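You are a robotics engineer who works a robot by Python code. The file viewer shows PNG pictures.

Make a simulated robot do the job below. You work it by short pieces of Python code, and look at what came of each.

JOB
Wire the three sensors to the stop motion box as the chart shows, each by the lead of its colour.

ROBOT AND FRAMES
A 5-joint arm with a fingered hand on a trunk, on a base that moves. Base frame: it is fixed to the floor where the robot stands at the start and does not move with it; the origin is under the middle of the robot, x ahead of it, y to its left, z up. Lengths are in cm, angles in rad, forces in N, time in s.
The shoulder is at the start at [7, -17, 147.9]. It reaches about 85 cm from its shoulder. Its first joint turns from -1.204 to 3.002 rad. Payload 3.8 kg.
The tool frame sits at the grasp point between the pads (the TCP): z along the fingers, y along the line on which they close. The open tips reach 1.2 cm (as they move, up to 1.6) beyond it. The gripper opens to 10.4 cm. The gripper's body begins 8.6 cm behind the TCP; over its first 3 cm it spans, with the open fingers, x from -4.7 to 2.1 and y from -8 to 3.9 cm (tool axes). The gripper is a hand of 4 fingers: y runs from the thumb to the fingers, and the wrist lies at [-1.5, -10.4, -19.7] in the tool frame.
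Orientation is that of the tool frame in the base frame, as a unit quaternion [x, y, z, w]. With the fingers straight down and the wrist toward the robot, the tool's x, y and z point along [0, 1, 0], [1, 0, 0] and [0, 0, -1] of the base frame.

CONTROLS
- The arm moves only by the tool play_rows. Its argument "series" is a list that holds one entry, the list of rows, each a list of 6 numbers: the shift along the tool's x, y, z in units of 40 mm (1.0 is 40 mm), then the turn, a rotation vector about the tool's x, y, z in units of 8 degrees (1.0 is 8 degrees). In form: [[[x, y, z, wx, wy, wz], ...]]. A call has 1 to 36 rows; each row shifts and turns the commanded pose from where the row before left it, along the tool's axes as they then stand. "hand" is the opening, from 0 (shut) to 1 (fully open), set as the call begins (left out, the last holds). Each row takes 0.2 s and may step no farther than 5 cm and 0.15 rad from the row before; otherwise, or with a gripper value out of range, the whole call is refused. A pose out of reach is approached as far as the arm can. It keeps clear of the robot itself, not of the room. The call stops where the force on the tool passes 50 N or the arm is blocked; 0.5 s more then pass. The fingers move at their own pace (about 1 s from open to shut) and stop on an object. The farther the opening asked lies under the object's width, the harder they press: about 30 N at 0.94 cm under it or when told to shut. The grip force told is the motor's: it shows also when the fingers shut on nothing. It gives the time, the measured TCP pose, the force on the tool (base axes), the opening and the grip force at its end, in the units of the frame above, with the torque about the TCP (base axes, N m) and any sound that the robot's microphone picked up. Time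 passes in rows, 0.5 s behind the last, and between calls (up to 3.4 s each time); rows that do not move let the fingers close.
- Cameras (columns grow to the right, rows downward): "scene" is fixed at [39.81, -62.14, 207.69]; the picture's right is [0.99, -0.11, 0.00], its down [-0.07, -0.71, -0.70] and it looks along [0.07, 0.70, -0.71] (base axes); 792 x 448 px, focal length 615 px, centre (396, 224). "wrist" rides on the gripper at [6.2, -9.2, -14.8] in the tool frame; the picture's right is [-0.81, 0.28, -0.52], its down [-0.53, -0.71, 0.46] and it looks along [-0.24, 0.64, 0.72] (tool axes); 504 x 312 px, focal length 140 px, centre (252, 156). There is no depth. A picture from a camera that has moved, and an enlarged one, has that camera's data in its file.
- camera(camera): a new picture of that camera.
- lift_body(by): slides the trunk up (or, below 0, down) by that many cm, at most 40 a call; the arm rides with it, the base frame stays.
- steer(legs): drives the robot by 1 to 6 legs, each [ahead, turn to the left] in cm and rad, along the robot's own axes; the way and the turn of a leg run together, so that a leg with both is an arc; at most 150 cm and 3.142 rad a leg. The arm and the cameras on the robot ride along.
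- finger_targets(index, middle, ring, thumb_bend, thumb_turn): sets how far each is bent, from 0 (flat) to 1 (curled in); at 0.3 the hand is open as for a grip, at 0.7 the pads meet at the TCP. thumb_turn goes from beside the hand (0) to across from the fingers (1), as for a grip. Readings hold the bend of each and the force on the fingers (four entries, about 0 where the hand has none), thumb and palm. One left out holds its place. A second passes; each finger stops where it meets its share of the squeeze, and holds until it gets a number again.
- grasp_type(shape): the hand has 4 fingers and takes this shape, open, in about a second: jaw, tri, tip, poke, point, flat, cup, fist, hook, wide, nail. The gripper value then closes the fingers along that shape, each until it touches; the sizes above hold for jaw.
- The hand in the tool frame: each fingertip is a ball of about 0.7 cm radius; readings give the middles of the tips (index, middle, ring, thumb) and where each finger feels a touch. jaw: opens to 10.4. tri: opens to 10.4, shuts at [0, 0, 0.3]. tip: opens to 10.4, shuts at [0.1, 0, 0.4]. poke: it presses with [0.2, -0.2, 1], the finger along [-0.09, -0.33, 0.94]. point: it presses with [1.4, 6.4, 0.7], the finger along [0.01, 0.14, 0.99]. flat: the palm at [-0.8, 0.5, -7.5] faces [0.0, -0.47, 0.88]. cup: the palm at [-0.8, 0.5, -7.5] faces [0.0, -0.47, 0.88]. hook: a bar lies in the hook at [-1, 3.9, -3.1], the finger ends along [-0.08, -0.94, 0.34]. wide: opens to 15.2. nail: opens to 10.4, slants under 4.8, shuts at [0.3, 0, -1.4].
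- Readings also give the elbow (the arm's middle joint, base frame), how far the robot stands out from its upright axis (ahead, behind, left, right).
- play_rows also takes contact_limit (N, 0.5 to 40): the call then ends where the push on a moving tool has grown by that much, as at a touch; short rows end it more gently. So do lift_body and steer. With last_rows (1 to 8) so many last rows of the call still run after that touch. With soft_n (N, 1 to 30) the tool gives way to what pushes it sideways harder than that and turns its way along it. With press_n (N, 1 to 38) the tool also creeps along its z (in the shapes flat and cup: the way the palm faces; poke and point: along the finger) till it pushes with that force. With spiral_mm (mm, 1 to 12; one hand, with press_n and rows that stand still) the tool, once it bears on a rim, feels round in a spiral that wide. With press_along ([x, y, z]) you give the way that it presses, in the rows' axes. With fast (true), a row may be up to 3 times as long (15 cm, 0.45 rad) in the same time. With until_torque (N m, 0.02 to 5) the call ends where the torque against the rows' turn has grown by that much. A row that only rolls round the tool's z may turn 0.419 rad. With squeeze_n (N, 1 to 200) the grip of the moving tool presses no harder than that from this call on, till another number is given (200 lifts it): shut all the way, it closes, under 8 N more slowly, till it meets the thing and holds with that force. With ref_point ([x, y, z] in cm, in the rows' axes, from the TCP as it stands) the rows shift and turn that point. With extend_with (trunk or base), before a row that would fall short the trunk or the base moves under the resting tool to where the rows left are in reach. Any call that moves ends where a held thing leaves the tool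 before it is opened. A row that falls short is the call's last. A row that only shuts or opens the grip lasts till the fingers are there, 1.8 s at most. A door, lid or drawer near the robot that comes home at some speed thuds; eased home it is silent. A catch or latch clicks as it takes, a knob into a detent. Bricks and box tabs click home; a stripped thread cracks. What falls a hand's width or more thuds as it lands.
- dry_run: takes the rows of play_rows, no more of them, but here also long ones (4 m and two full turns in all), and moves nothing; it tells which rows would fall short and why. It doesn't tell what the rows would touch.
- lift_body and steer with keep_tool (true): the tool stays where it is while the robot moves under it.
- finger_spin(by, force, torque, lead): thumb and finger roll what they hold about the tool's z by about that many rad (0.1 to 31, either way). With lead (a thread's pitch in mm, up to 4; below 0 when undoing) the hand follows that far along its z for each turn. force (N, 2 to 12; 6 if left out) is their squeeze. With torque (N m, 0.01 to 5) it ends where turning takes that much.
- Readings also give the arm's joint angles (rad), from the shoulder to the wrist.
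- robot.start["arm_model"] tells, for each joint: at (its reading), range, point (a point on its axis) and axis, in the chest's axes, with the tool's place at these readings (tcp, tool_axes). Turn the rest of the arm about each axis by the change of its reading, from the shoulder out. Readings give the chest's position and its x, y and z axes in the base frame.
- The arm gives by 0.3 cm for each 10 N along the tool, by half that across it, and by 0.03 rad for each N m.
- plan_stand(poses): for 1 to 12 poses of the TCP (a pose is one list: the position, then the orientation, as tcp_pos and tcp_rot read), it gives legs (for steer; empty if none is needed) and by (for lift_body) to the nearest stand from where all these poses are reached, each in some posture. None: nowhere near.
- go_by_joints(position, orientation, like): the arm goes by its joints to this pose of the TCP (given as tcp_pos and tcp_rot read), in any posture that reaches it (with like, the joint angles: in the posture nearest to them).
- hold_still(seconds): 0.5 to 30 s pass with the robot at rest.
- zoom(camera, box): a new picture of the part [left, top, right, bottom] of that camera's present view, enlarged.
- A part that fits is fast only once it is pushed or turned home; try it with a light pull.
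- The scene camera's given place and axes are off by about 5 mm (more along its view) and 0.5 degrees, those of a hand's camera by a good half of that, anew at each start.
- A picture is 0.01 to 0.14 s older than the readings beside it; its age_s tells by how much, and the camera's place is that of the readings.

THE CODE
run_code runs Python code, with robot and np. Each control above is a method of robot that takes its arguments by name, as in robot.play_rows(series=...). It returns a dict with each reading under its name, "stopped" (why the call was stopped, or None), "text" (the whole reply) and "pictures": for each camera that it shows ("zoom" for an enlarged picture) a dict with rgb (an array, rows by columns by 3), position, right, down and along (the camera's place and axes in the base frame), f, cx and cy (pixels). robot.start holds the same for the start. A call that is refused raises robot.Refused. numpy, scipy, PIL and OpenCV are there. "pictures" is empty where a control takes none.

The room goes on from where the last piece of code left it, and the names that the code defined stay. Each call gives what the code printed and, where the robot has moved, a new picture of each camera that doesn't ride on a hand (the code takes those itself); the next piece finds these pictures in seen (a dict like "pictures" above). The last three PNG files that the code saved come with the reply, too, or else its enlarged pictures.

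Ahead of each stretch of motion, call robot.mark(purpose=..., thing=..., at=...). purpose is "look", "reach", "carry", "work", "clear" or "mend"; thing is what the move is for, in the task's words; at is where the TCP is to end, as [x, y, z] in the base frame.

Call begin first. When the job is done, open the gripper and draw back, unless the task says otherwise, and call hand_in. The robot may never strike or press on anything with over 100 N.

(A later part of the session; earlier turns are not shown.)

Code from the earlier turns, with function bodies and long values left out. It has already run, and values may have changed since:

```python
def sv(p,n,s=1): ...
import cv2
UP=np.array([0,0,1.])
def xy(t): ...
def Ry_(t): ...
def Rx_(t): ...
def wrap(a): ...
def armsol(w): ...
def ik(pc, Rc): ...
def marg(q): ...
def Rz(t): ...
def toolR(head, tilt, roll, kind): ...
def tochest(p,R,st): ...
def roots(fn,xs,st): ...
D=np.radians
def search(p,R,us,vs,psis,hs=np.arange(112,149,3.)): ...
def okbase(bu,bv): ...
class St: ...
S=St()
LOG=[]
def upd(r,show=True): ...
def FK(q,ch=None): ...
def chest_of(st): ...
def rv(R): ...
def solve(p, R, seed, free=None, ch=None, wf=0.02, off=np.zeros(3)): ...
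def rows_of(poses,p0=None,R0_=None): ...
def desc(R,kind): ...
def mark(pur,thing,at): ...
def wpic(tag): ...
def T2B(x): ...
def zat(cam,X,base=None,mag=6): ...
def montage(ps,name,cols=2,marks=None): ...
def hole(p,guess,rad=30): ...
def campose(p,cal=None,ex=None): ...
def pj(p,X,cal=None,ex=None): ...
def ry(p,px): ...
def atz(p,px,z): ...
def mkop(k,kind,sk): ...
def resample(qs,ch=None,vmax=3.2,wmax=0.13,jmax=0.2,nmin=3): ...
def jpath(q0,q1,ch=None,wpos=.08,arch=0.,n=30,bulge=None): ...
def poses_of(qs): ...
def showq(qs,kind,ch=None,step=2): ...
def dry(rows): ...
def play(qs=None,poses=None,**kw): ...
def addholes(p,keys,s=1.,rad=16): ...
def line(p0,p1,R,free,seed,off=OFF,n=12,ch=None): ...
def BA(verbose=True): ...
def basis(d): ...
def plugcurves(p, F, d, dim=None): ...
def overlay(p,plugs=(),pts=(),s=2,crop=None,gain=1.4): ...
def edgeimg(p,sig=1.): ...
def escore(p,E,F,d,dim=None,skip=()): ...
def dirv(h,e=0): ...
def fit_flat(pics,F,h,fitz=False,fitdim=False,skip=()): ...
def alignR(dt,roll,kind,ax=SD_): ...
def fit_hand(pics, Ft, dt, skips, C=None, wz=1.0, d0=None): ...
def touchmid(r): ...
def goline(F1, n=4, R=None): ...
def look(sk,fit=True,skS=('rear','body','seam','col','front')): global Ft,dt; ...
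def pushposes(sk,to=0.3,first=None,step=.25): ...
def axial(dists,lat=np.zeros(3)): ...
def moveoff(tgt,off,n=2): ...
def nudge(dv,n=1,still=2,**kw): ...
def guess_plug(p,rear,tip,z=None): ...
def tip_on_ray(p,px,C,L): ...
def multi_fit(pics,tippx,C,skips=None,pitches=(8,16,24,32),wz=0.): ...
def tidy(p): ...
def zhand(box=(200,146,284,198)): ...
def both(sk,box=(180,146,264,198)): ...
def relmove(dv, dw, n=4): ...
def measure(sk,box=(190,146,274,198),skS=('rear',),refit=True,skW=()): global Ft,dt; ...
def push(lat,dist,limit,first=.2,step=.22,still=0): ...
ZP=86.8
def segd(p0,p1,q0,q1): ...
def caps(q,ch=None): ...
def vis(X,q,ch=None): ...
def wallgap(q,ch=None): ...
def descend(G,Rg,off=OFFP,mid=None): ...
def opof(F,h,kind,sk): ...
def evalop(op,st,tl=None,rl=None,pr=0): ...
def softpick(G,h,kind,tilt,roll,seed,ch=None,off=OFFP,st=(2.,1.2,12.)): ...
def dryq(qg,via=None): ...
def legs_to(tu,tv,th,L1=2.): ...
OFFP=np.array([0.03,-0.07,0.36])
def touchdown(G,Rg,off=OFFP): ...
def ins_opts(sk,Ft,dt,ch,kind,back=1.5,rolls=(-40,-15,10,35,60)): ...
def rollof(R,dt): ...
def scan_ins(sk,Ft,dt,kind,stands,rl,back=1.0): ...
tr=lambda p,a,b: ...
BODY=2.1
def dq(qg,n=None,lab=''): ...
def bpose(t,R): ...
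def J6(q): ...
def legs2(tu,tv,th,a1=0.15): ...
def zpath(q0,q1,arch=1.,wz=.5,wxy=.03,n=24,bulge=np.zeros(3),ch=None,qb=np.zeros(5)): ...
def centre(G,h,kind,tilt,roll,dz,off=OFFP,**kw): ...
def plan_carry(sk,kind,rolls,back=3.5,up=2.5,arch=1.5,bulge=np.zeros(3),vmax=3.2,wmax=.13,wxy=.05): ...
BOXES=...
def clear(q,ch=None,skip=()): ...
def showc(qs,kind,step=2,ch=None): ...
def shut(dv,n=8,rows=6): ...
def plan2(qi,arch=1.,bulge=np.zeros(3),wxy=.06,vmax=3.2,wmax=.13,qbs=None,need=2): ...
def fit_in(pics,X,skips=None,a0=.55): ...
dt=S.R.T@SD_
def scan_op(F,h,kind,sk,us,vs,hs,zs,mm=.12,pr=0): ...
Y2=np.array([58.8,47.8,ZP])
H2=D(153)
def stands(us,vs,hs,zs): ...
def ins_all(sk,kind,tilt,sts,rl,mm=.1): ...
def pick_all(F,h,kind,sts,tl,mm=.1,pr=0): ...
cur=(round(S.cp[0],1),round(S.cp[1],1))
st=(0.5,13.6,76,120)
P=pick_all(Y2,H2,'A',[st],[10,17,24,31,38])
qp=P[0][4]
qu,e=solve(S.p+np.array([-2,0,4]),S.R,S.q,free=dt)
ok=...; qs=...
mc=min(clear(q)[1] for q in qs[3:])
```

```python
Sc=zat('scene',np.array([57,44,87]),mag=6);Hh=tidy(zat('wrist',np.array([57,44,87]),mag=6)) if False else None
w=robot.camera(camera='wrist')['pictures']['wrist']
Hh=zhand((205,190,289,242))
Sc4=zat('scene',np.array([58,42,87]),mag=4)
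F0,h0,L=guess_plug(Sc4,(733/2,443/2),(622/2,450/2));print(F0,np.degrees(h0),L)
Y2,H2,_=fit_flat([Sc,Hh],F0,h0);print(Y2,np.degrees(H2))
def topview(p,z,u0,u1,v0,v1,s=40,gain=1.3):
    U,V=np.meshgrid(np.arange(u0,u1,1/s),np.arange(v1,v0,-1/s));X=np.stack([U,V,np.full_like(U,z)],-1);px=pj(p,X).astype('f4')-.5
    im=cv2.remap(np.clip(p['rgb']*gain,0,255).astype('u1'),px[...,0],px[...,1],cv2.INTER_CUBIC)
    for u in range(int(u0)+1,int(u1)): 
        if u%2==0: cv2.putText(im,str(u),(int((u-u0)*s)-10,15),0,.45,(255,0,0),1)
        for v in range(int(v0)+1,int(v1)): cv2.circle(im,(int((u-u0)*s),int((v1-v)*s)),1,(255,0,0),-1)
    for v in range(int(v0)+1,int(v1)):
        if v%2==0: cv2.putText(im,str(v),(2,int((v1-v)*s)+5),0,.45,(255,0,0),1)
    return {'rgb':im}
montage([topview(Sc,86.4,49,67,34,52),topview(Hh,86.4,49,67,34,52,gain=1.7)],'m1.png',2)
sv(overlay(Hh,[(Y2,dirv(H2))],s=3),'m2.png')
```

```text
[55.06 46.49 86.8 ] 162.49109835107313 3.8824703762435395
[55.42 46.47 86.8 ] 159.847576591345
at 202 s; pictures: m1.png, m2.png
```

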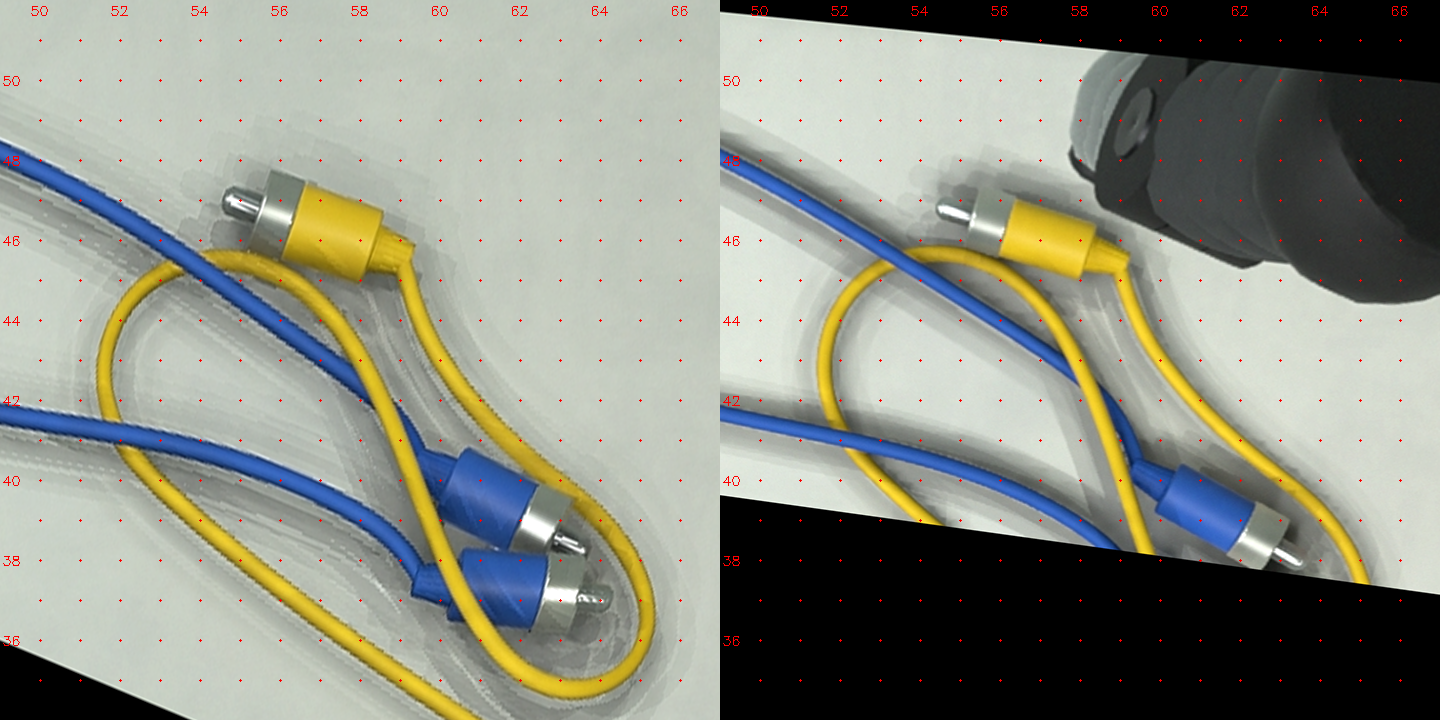

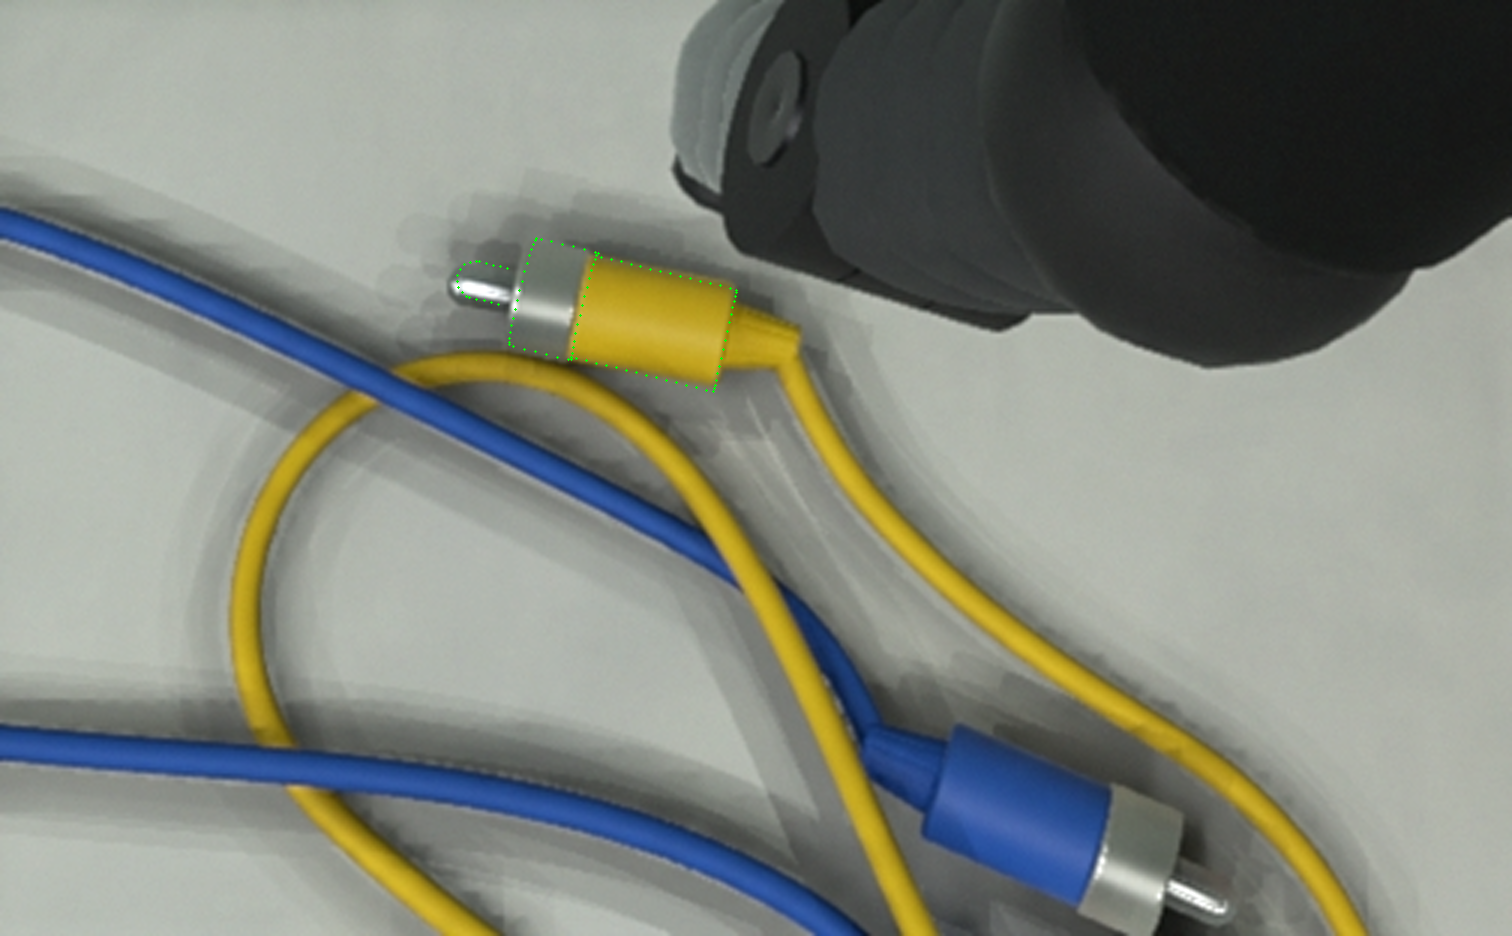

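```python
for uvh in [(0.2,13,78),(0.4,14.5,78),(0.7,16,78),(0.7,14,75),(1.3,16,75),(1.3,15,72)]:
    sts=[(*uvh,z) for z in (118,120,122,124,126,128)]
    print('==',uvh)
    for r in pick_all(Y2,H2,'A',sts,[3,10,17,24,31,38,45],mm=.05): print('  P',r[0][3],*r[1:])
    for r in ins_all('blk','A',27,sts[::2],np.arange(0,60,6),mm=.05): print('  I',r[0][3],*r[1:])
```

```text
== (0.2, 13, 78)
  P 124 0.31 20 1 [-0.84  1.73  1.49  0.28  2.06] (('palm1', 'table'), 4.4) ('upper', np.float64(-1.5))
  P 126 0.25 8 1 [-0.9   1.8   1.61 -0.    2.  ] (('palm1', 'table'), 5.3) ('thumb', np.float64(1.1))
  I 118 0.24 29 0 [ 0.94  0.7   0.86 -1.77  2.63] (('thumb', 'blk'), 2.5) ('palm2', np.float64(0.8))
  I 122 0.33 29 0 [ 0.9   0.68  0.78 -1.68  2.66] (('thumb', 'blk'), 2.5) ('palm2', np.float64(0.8))
  I 126 0.32 29 0 [ 0.88  0.66  0.69 -1.56  2.68] (('thumb', 'blk'), 2.5) ('palm2', np.float64(0.8))
== (0.4, 14.5, 78)
  P 126 0.29 17 1 [-0.86  1.7   1.52  0.2   2.  ] (('palm1', 'table'), 4.6) ('upper', np.float64(0.1))
  I 118 0.18 27 0 [ 0.9   0.71  0.91 -1.82  2.61] (('fore', 'wall'), 2.0) ('palm2', np.float64(0.8))
  I 122 0.27 27 0 [ 0.86  0.69  0.84 -1.73  2.64] (('fore', 'wall'), 1.8) ('palm2', np.float64(0.8))
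  I 126 0.33 27 0 [ 0.83  0.67  0.75 -1.62  2.67] (('fore', 'wall'), 1.9) ('palm2', np.float64(0.8))
== (0.7, 16, 78)
  P 126 0.3 24 1 [-0.85  1.64  1.45  0.36  2.01] (('palm1', 'table'), 3.7) ('upper', np.float64(-0.6))
  P 128 0.26 13 1 [-0.89  1.68  1.57  0.1   1.93] (('palm1', 'table'), 4.9) ('thumb', np.float64(1.3))
== (0.7, 14, 75)
  P 122 0.34 23 1 [-0.81  1.78  1.52  0.31  2.1 ] (('palm1', 'table'), 4.2) ('upper', np.float64(-2.6))
  P 124 0.29 13 1 [-0.86  1.83  1.61  0.09  2.04] (('palm1', 'table'), 5.0) ('upper', np.float64(0.1))
  I 118 0.21 31 0 [ 0.92  0.65  0.93 -1.8   2.63] (('thumb', 'blk'), 2.5) ('palm2', np.float64(0.8))
  I 122 0.3 30 0 [ 0.88  0.63  0.86 -1.71  2.66] (('thumb', 'blk'), 2.5) ('palm2', np.float64(0.8))
  I 126 0.31 30 0 [ 0.85  0.61  0.78 -1.6   2.69] (('thumb', 'blk'), 2.5) ('palm2', np.float64(0.8))
== (1.3, 16, 75)
  P 122 0.37 31 1 [-0.78  1.68  1.45  0.49  2.1 ] (('palm1', 'table'), 3.3) ('upper', np.float64(-3.7))
  P 126 0.28 12 1 [-0.87  1.77  1.64  0.04  1.97] (('palm1', 'table'), 5.1) ('upper', np.float64(1.2))
  I 118 0.13 27 0 [ 0.86  0.67  1.02 -1.88  2.62] (('fore', 'wall'), 2.1) ('palm2', np.float64(0.8))
  I 122 0.22 27 0 [ 0.82  0.65  0.96 -1.79  2.65] (('fore', 'wall'), 2.0) ('palm2', np.float64(0.8))
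  I 126 0.32 27 0 [ 0.79  0.63  0.88 -1.68  2.68] (('fore', 'wall'), 2.0) ('palm2', np.float64(0.8))
== (1.3, 15, 72)
  P 118 0.41 31 1 [-0.74  1.8   1.5   0.48  2.19] (('palm1', 'table'), 3.3) ('upper', np.float64(-5.3))
  P 120 0.37 24 1 [-0.78  1.83  1.56  0.34  2.14] (('palm1', 'table'), 4.0) ('upper', np.float64(-3.6))
  P 122 0.32 16 1 [-0.83  1.87  1.64  0.14  2.08] (('palm1', 'table'), 4.7) ('upper', np.float64(-1.1))
  P 124 0.24 4 1 [-0.91  1.97  1.75 -0.15  2.04] (('palm1', 'table'), 5.6) ('thumb', np.float64(1.0))
  I 118 0.18 32 0 [ 0.9   0.6   1.   -1.82  2.64] (('thumb', 'blk'), 2.5) ('palm2', np.float64(0.8))
  I 122 0.28 32 0 [ 0.85  0.58  0.94 -1.73  2.67] (('thumb', 'blk'), 2.5) ('palm2', np.float64(0.8))
  I 126 0.31 32 0 [ 0.82  0.56  0.87 -1.63  2.69] (('thumb', 'blk'), 2.5) ('palm2', np.float64(0.8))
at 202 s; pictures: none, as the robot has not moved
```

```python
mark('reach','yellow lead, second plug',Y2-BODY*dirv(H2)+UP*.5)
r=upd(robot.steer(legs=[[6.3,-0.05]]))
r=upd(robot.lift_body(by=-13.0))
Hh=zhand((200,150,284,202));Sc=zat('scene',np.array([57,44,87]),mag=6)
sv(overlay(Hh,[(Y2,dirv(H2))],s=3),'m2.png');sv(overlay(Sc,[(Y2,dirv(H2))],s=2),'m1.png')
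```

```text
t 203.9 stop: None | p [ 60.51  45.53 106.16] q [-0.78  1.77  1.42  0.37  2.24] chest [  0.28  12.85 138.8 ] 75.2 | F [-0.02 -0.41 -0.4 ] gap 2.7 grip 0.1 [0.0, 0.0, 0.0, 0.0, 0.1, 0.0]
t 205.9 stop: None | p [60.49 45.58 93.26] q [-0.78  1.78  1.41  0.37  2.24] chest [  0.18  13.03 125.72] 75.1 | F [ 0.19 -0.06 -0.5 ] gap 2.7 grip 0.1 [0.0, 0.0, 0.1, 0.0, 0.1, 0.1]
at 206 s; pictures: scene, m2.png, m1.png
```

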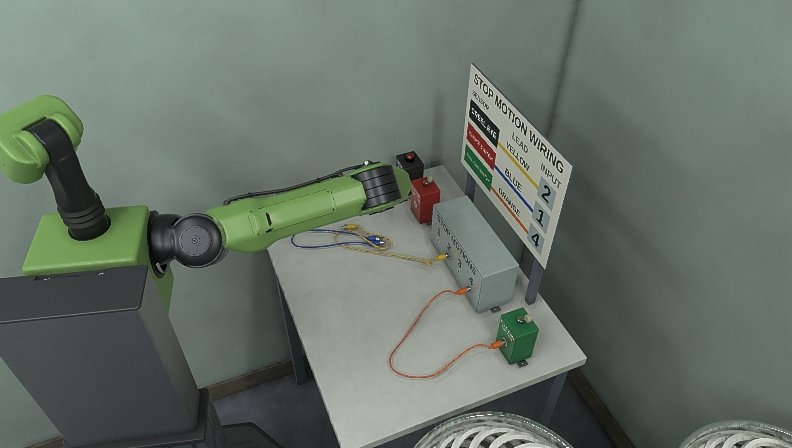

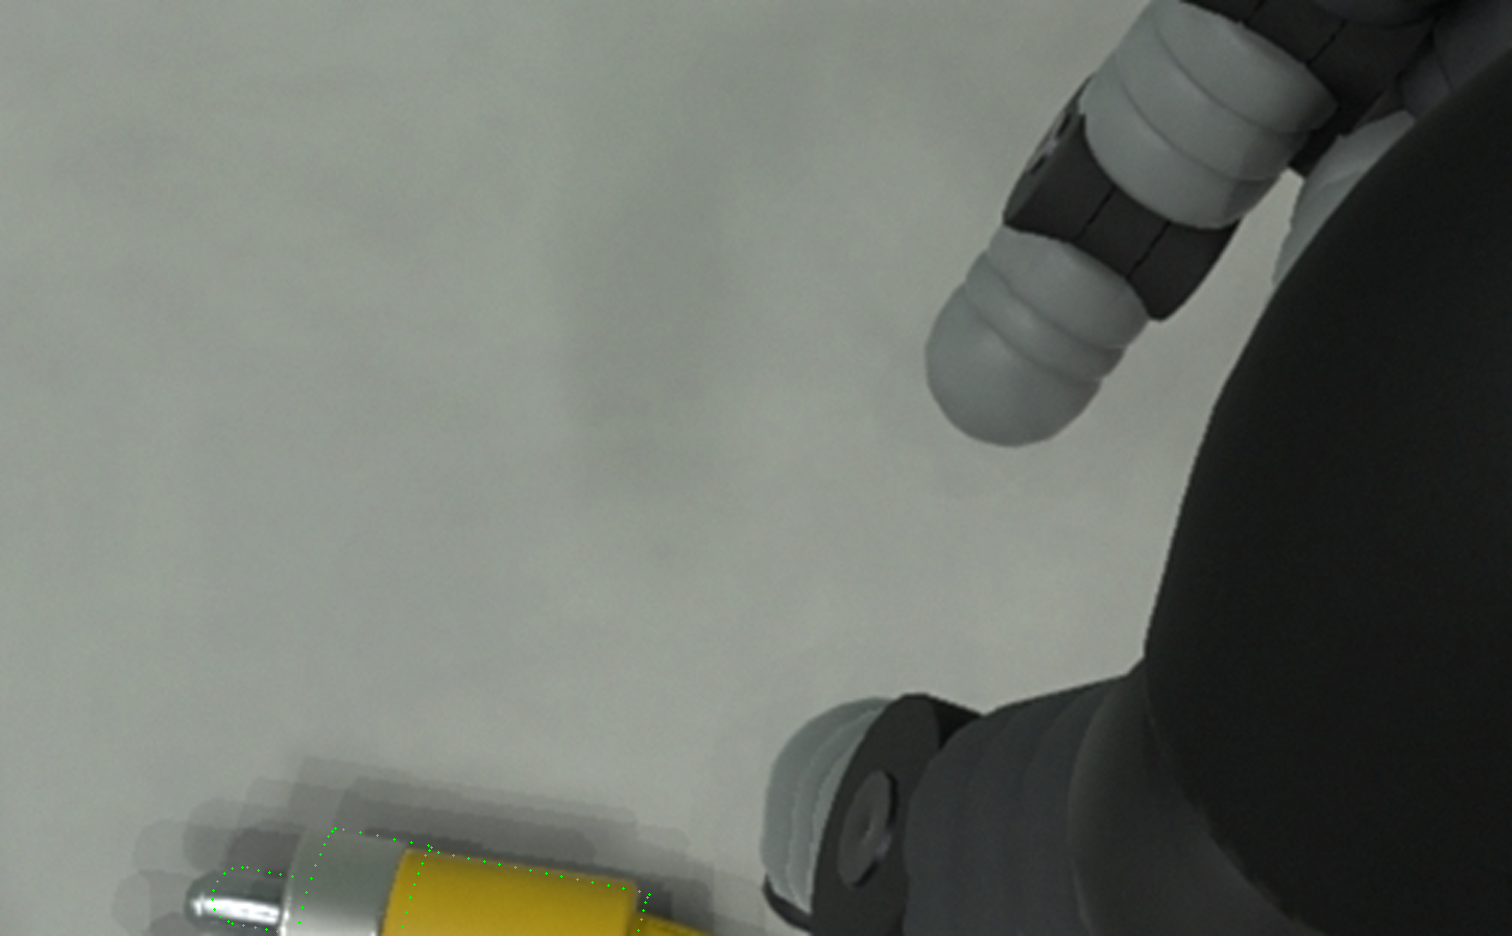

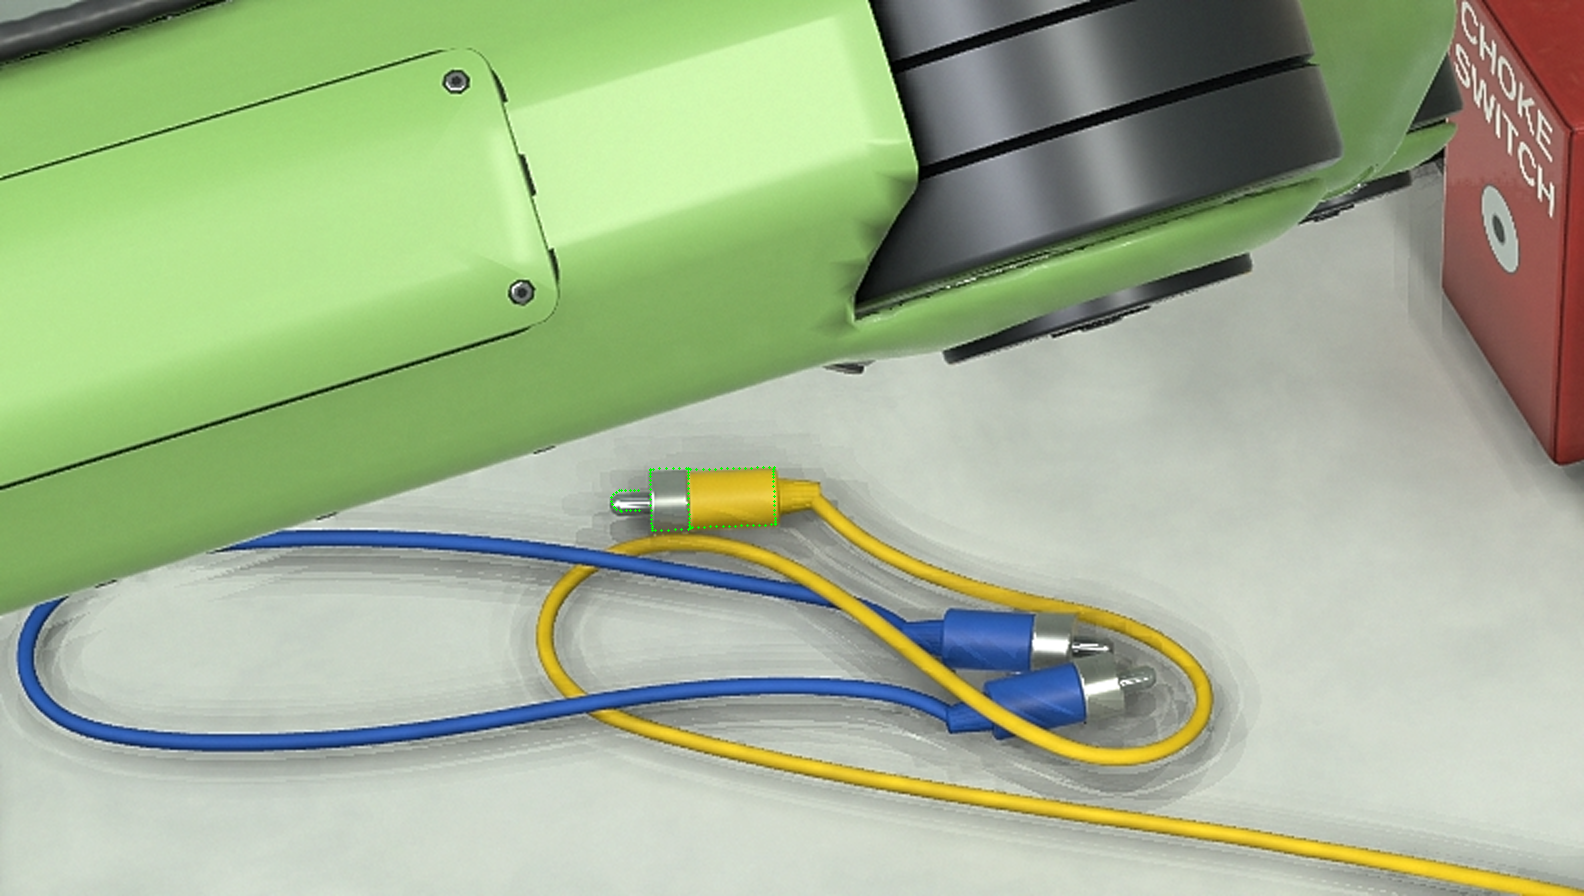

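```python
Hh=zhand((196,178,280,230))
Y2,H2,_=fit_flat([Hh],Y2+np.array([-.2,0,0]),H2);print(Y2,np.degrees(H2))
sv(overlay(Hh,[(Y2,dirv(H2))],s=2),'m2.png');sv(topview(Hh,86.4,51,63,40,50,s=70,gain=1.7),'m1.png')
d=dirv(H2);nl=np.array([d[1],-d[0],0]);print('index side',nl)
for dz in (3,4,5):
    ch=(S.cp-[0,0,dz],S.cR)
    for s_ in (3.6,2.1):
        q,e=softpick(Y2-s_*d+nl*.25,H2,'A',23,0,S.q,ch,st=(1,1,8));print(dz,s_,q,e,clear(q,ch))
```

```text
[55.29 46.55 86.8 ] 159.72400053819194
index side [0.35 0.94 0.  ]
3 3.6 [-0.87  1.86  1.54  0.16  2.08] [ -0.1   -0.04 -10.2 ] (('palm1', 'table'), 4.8)
3 2.1 [-0.86  1.87  1.58  0.12  2.09] [-0.1  -0.05 -9.86] (('palm1', 'table'), 4.8)
4 3.6 [-0.84  1.84  1.5   0.26  2.1 ] [-0.06 -0.01 -5.99] (('palm1', 'table'), 4.5)
4 2.1 [-0.83  1.84  1.54  0.22  2.11] [-0.06 -0.01 -5.37] (('palm1', 'table'), 4.5)
5 3.6 [-0.82  1.82  1.46  0.34  2.12] [-0.03  0.   -2.36] (('palm1', 'table'), 4.2)
5 2.1 [-0.81  1.82  1.5   0.31  2.14] [-0.02  0.   -1.52] (('palm1', 'table'), 4.1)
at 206 s; pictures: m2.png, m1.png
```

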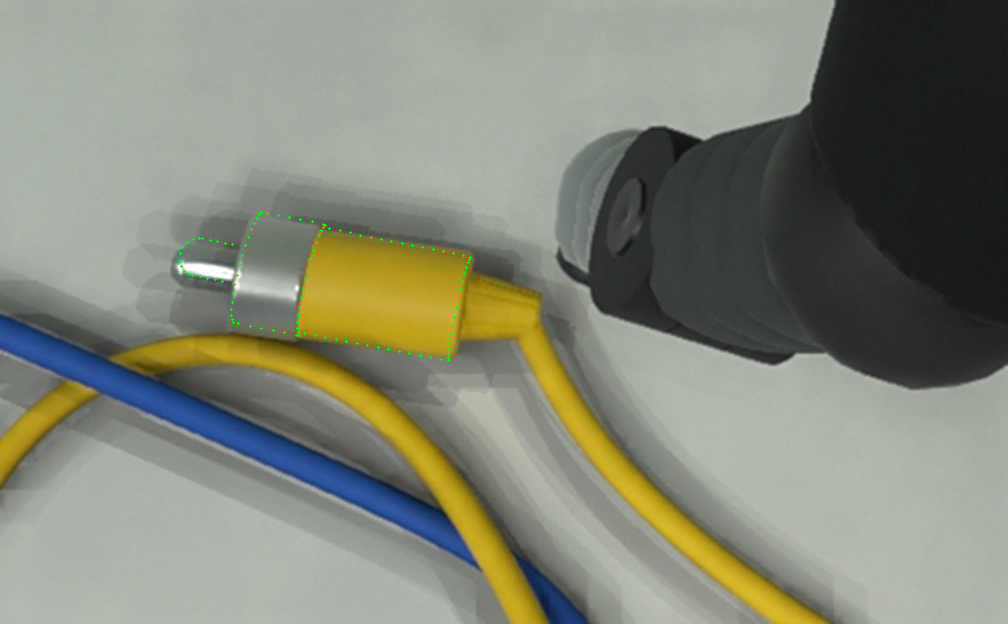

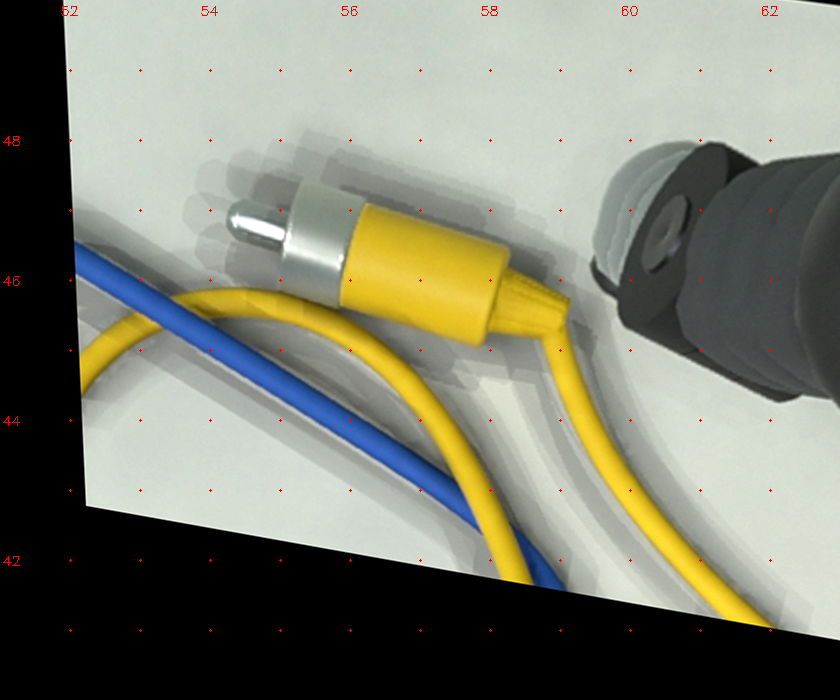

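```python
Ge=Y2-3.6*d+nl*.25
ch=(S.cp-[0,0,5],S.cR)
q,e=softpick(Ge+UP*1.5,H2,'A',22,0,S.q,ch,st=(1,1,8));print(q,e)
qs=resample(jpath(S.q,q,wpos=.3,n=6),vmax=2.5)
t=robot.dry_run(series=[rows_of(poses_of(qs))])['text'].split('\n')[0];print(t)
if t.startswith('every'):
    r=play(qs,hand=0.19)
    r=upd(robot.lift_body(by=-5.0))
    ft=[S.p+S.R@np.array(t) for t in r['fingertips']];print('tips',ft[0],ft[3],desc(S.R,'A'))
    Hh=zhand((196,152,280,204))
    Yn,Hn,_=fit_flat([Hh],Y2,H2);print(Yn,np.degrees(Hn))
    sv(overlay(Hh,[(Yn,dirv(Hn))],[ft[3]-UP*1.5,ft[0]-UP*1.5],s=2),'m2.png')
    for f in (ft[0],ft[3]): print('s',(Yn-f)@d,'lat',(f-Yn)@nl)
```

```text
[-0.78  1.8   1.41  0.45  2.16] [ 0.04 -0.01  3.34]
every row is in reach
t 207.3 stop: None | p [58.94 45.45 93.58] q [-0.78  1.8   1.42  0.45  2.16] chest [  0.22  13.04 125.72] 75.1 | F [-1.01  0.1  -0.3 ] gap 2.03 grip 0.0 [0.0, 0.0, 0.0, 0.1, 0.0, 0.0]
    ["joints allow a turn about the tool's z of: [0.0, 0.0]"]
   err [ 0.03 -0.08 -0.05] [-0.02 -0.02  0.17]
t 208.5 stop: None | p [58.88 45.57 88.61] q [-0.78  1.8   1.42  0.45  2.16] chest [  0.15  13.07 120.75] 75.1 | F [ 0.86 -0.26  0.1 ] gap 2.03 grip 0.1 [0.1, 0.0, 0.1, 0.0, 0.0, 0.0]
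tips [59.24 47.12 88.3 ] [58.12 44.   88.36] {'yhead': np.float64(69.6), 'yroll': np.float64(-0.1), 'tilt': np.float64(25.3)}
[55.41 46.53 86.8 ] 158.45385218654576
s 3.3810410055163826 lat 1.8761244109595958
s 3.413171127686493 lat -1.4338882786771585
at 209 s; pictures: scene, m2.png
```

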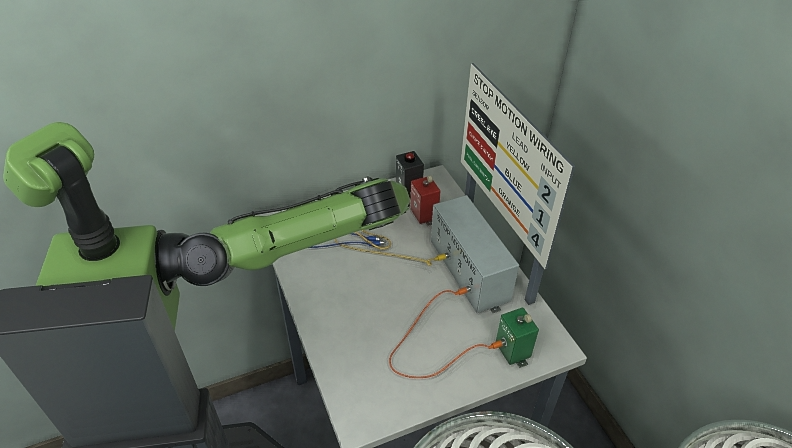

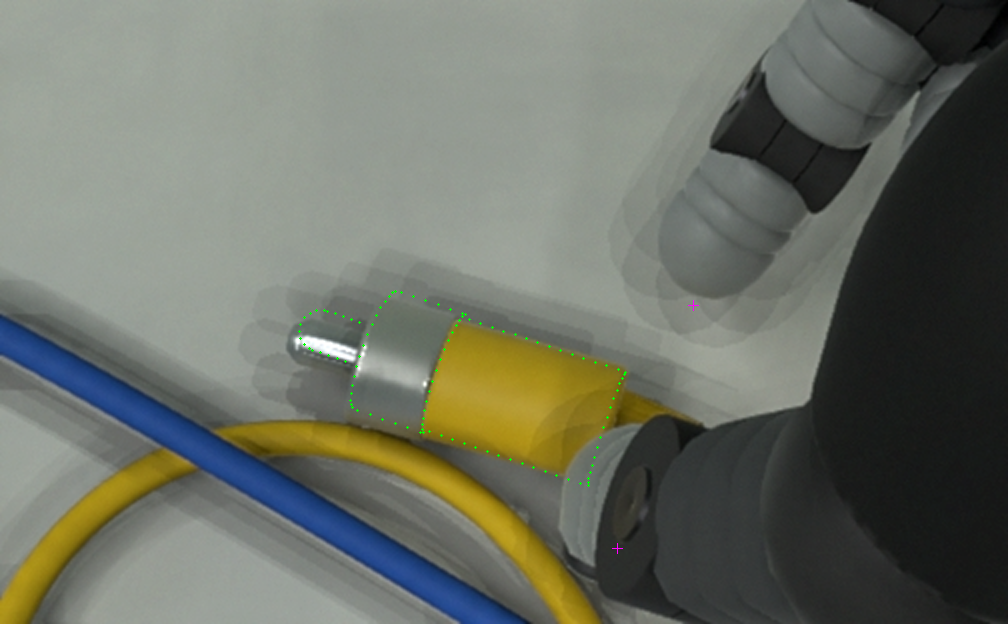

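```python
Y2=Yn-nl*.05;H2=D(159.5);d=dirv(H2);nl=np.array([d[1],-d[0],0])
def tipsw(r=None):
    r=r or S.r;return S.p+S.R@np.array(r['fingertips'][0]),S.p+S.R@np.array(r['fingertips'][3])
def relp(F,h):
    d=dirv(h);n=np.array([d[1],-d[0],0])
    for nm,f in zip(('index','thumb'),tipsw()): print(nm,'s',round((F-f)@d,2),'lat',round((f-F)@n,2),'z',round(f[2],2))
def flatrows(pts,h,kind,roll=0):
    q=S.q;out=[];tl=desc(S.R,kind)['tilt']
    for G in pts:
        q,e=softpick(G,h,kind,tl,roll,q,None,st=(1,1,10));out.append(q)
    print('soft',e);return out
Ge=Y2-3.55*d+nl*.15
p0=S.p+S.R@OFFP
pts=[Ge+UP*z for z in (.8,.45,.2,-.05,-.3)]
qs=flatrows(pts,H2,'A')
r=play(poses=[FK(q)[:2] for q in qs],contact_limit=3);relp(Y2,H2);print(r.get('touch'))
Hh=zhand((196,152,280,204));sv(overlay(Hh,[(Y2,dirv(H2))],s=2),'m2.png')
```

```text
soft [-0.04  0.   -5.03]
t 210.1 stop: stopped in row 5: the force on the tool changed by as much as was asked; the commanded pose now lies on the row's line, as far along as the tool got | p [58.89 45.3  87.38] q [-0.81  1.81  1.44  0.38  2.13] chest [  0.16  13.05 120.74] 75.2 | F [0.37 0.2  0.2 ] gap 2.04 grip 0.2 [0.0, 0.0, 0.0, 0.1, 0.1, 0.0]
    ["joints allow a turn about the tool's z of: [0.0, 0.0]", "stopped in row 5: the force on the tool changed by as much as was asked; the commanded pose now lies on the row's line, as far along as the tool got"]
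   err [-0.02 -0.09  0.54] [ 0.26  1.76 -0.22]
index s 3.49 lat 1.69 z 87.05
thumb s 3.54 lat -1.62 z 87.12
None
at 210 s; pictures: scene, m2.png
```

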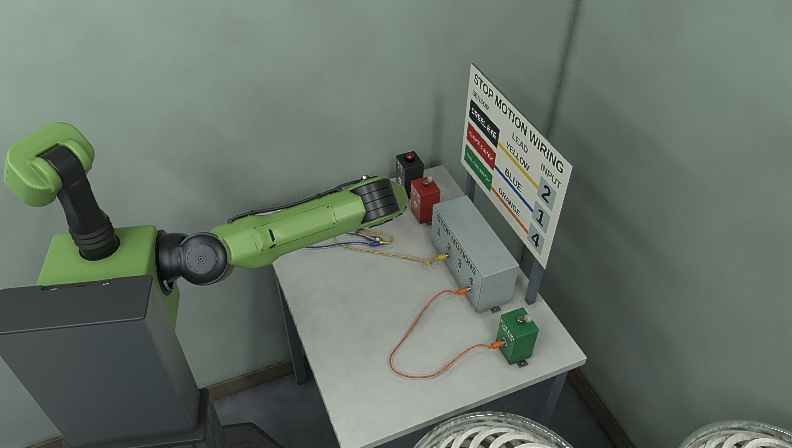

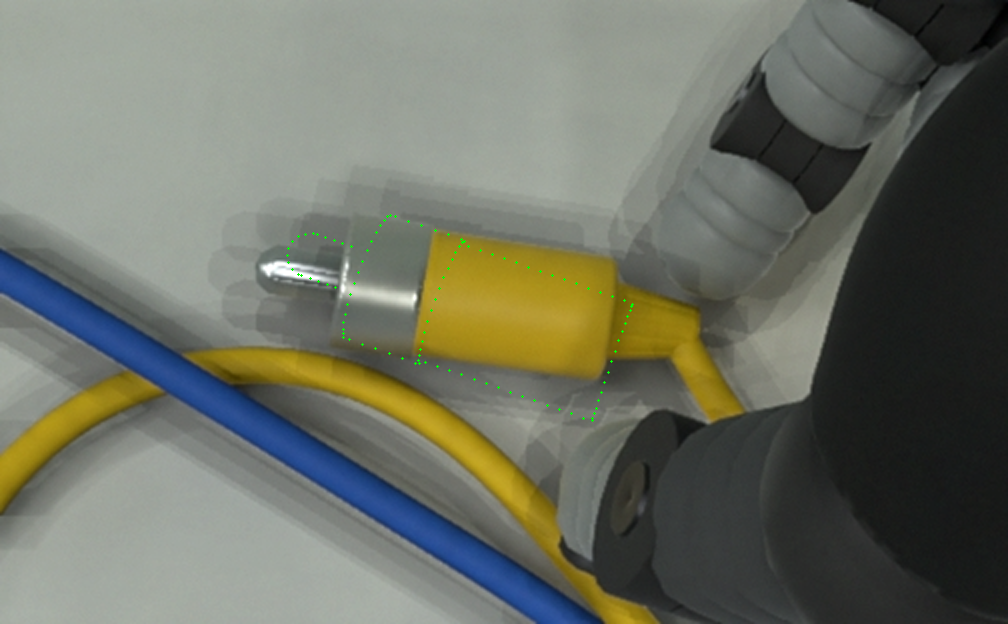

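```python
F0,h0,L=guess_plug(Hh,(610/2,320/2),(256/2,271/2));print(F0,np.degrees(h0),L)
Y2,H2,_=fit_flat([Hh],F0,h0);print(Y2,np.degrees(H2));relp(Y2,H2)
Hw=zhand((196,160,316,234))
sv(overlay(Hh,[(Y2,dirv(H2))],s=2),'m2.png');sv(topview(Hw,86.4,51,63,40,50,s=70,gain=1.7),'m1.png');sv(overlay(Hw,s=3),'m3.png')
d=dirv(H2);nl=np.array([d[1],-d[0],0])
for ro in (0,):
    q,e=softpick(Y2-2.2*d+UP*.15,H2,'A',22,ro,S.q,None,st=(2,1,8));print(q,e,desc(FK(q)[1],'A'))
```

```text
[54.8  46.43 86.8 ] 172.59769995355117 3.954617203399488
[55.12 46.31 86.8 ] 175.12825789805657
index s 4.08 lat 0.89 z 87.05
thumb s 3.24 lat -2.31 z 87.12
[-0.85  1.91  1.48  0.38  1.92] [-0.36 -0.03 -9.84] {'yhead': np.float64(84.8), 'yroll': np.float64(-0.0), 'tilt': np.float64(12.2)}
at 210 s; pictures: m2.png, m1.png, m3.png
```

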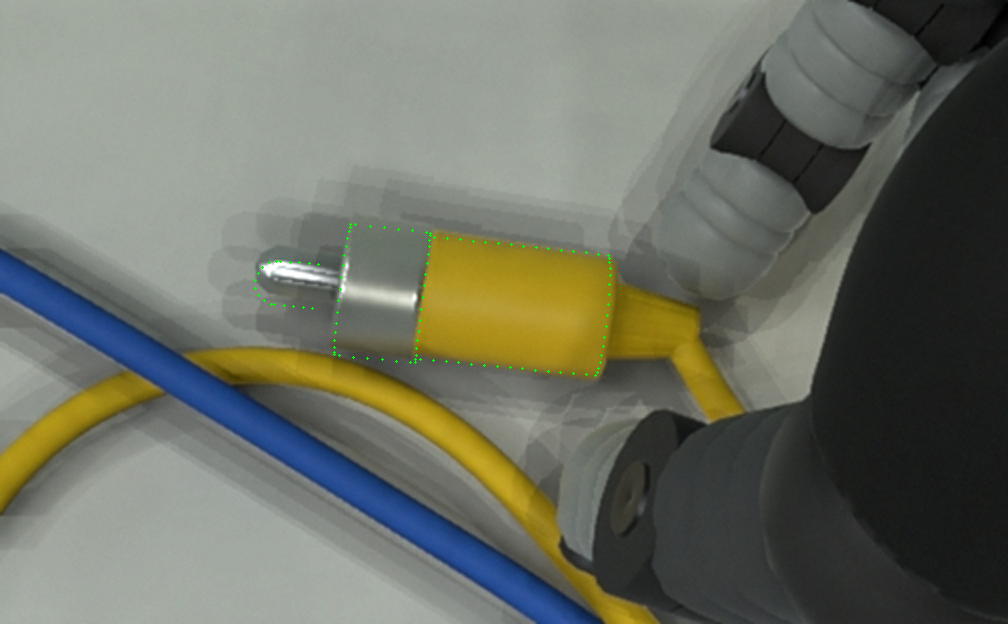

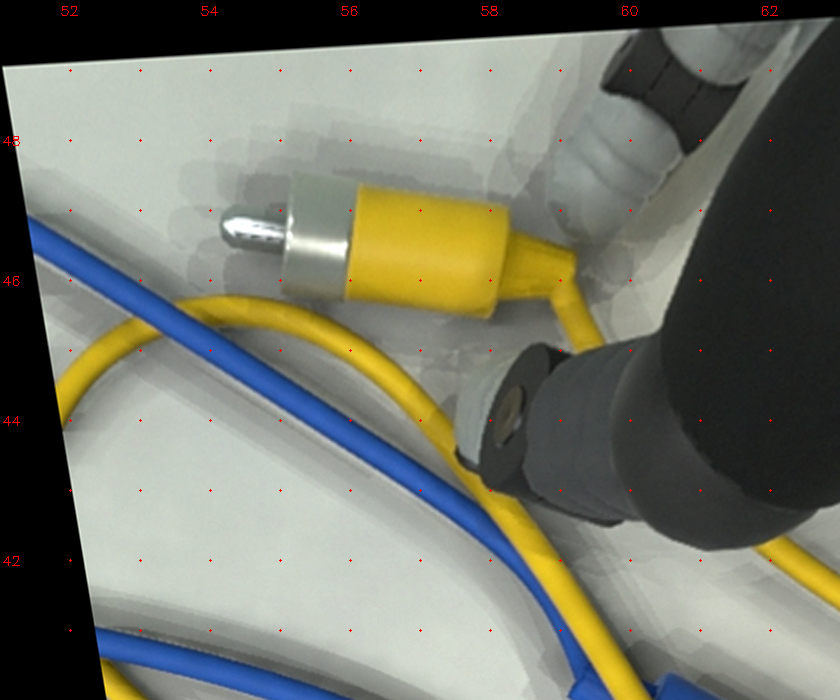

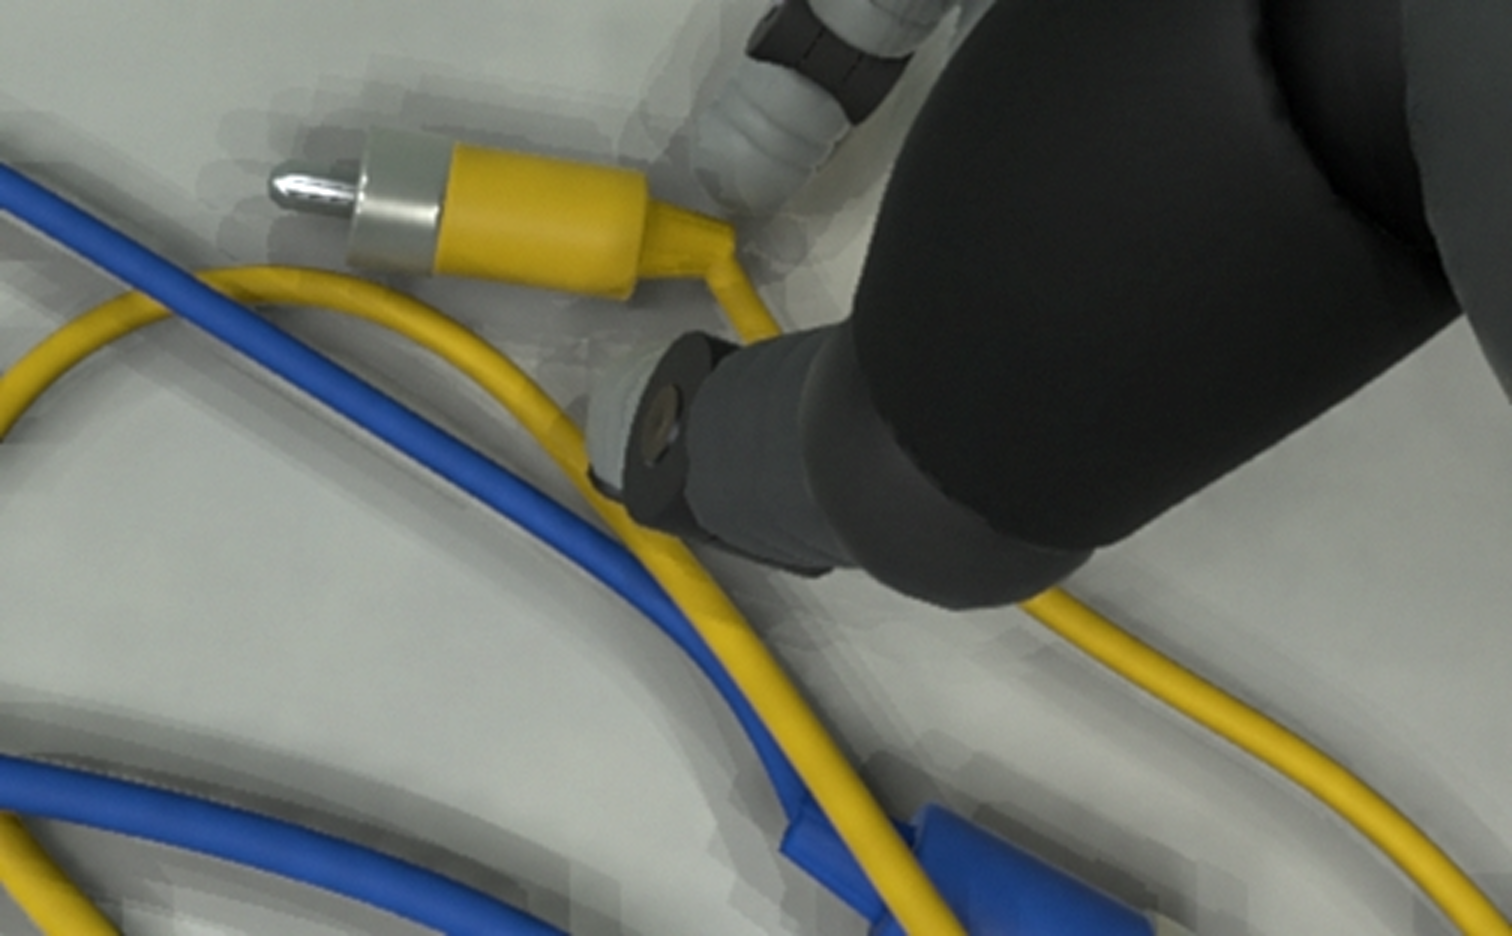

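```python
Y2=np.array([55.1,46.4,ZP]);H2=D(172.5);d=dirv(H2);nl=np.array([d[1],-d[0],0])
q=S.q;qs=[]
for s_,z in ((3.5,.2),(2.85,.15),(2.2,.1)):
    q,e=softpick(Y2-s_*d+UP*z,D(168),'A',21,0,q,None,st=(2,1,4));qs.append(q)
print(q,desc(FK(q)[1],'A'))
r=play(poses=[FK(q)[:2] for q in qs],contact_limit=3);relp(Y2,H2);print(r.get('touch'))
Hh=zhand((196,152,280,204))
Y2,H2,_=fit_flat([Hh],Y2,H2);print(Y2,np.degrees(H2));relp(Y2,H2)
sv(overlay(Hh,[(Y2,dirv(H2))],s=2),'m2.png')
```

```text
[-0.83  1.87  1.49  0.35  2.03] {'yhead': np.float64(77.3), 'yroll': np.float64(-0.0), 'tilt': np.float64(16.7)}
Traceback (most recent call last):
  File "code128", line 6, in <module>
    r=play(poses=[FK(q)[:2] for q in qs],contact_limit=3);relp(Y2,H2);print(r.get('touch'))
  File "code23", line 3, in play
    r=upd(robot.play_rows(series=[rows],**kw))
          ~~~~~~~~~~~~~~~^^^^^^^^^^^^^^^^^^^^
Refused: row 1 steps farther than a row can; nothing moved
at 210 s; pictures: scene
```

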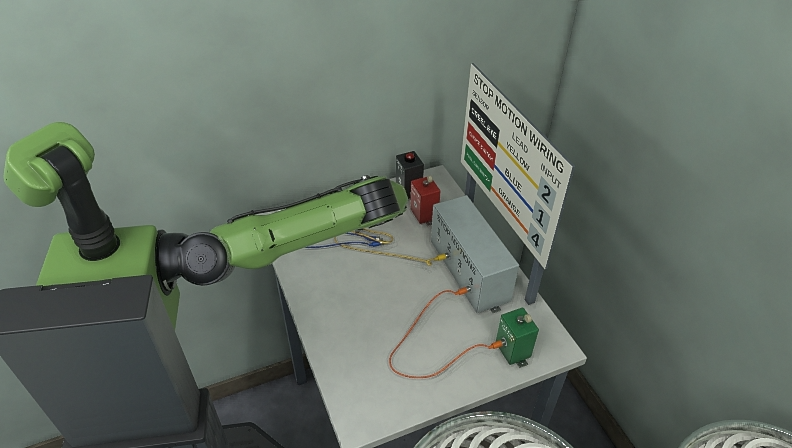

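```python
q=S.q;qs=[]
for s_,z,hh in ((3.6,.22,163),(3.25,.17,166),(2.75,.12,167),(2.2,.1,167)):
    q,e=softpick(Y2-s_*d+UP*z,D(hh),'A',22,0,q,None,st=(2,1,4));qs.append(q)
print(q,desc(FK(q)[1],'A'))
r=play(poses=[FK(q)[:2] for q in qs],contact_limit=3);relp(Y2,H2);print(r.get('touch'))
Hh=zhand((196,152,280,204))
Y2,H2,_=fit_flat([Hh],Y2,H2);print(Y2,np.degrees(H2));relp(Y2,H2)
sv(overlay(Hh,[(Y2,dirv(H2))],s=2),'m2.png')
```

```text
[-0.83  1.87  1.49  0.34  2.05] {'yhead': np.float64(76.2), 'yroll': np.float64(-0.0), 'tilt': np.float64(17.4)}
t 211.5 stop: None | p [57.54 46.19 87.18] q [-0.83  1.87  1.49  0.34  2.05] chest [  0.16  13.05 120.73] 75.1 | F [ 0.86 -0.26  1.4 ] gap 2.08 grip 0.0 [0.0, 0.0, 0.1, 0.0, 1.4, 0.1]
    ['touch: [-, -, -, [-0.6, -1.92, 1.02]]', "joints allow a turn about the tool's z of: [0.0, 0.0]"]
   err [ 0.14  0.04 -0.06] [-0.06 -0.2   0.1 ]
index s 2.46 lat 1.69 z 86.84
thumb s 2.28 lat -1.76 z 86.88
[None, None, None, [-0.6, -1.92, 1.02]]
[55.28 46.26 86.8 ] 175.24834668436756
index s 2.35 lat 1.7 z 86.84
thumb s 2.01 lat -1.74 z 86.88
at 212 s; pictures: scene, m2.png
```

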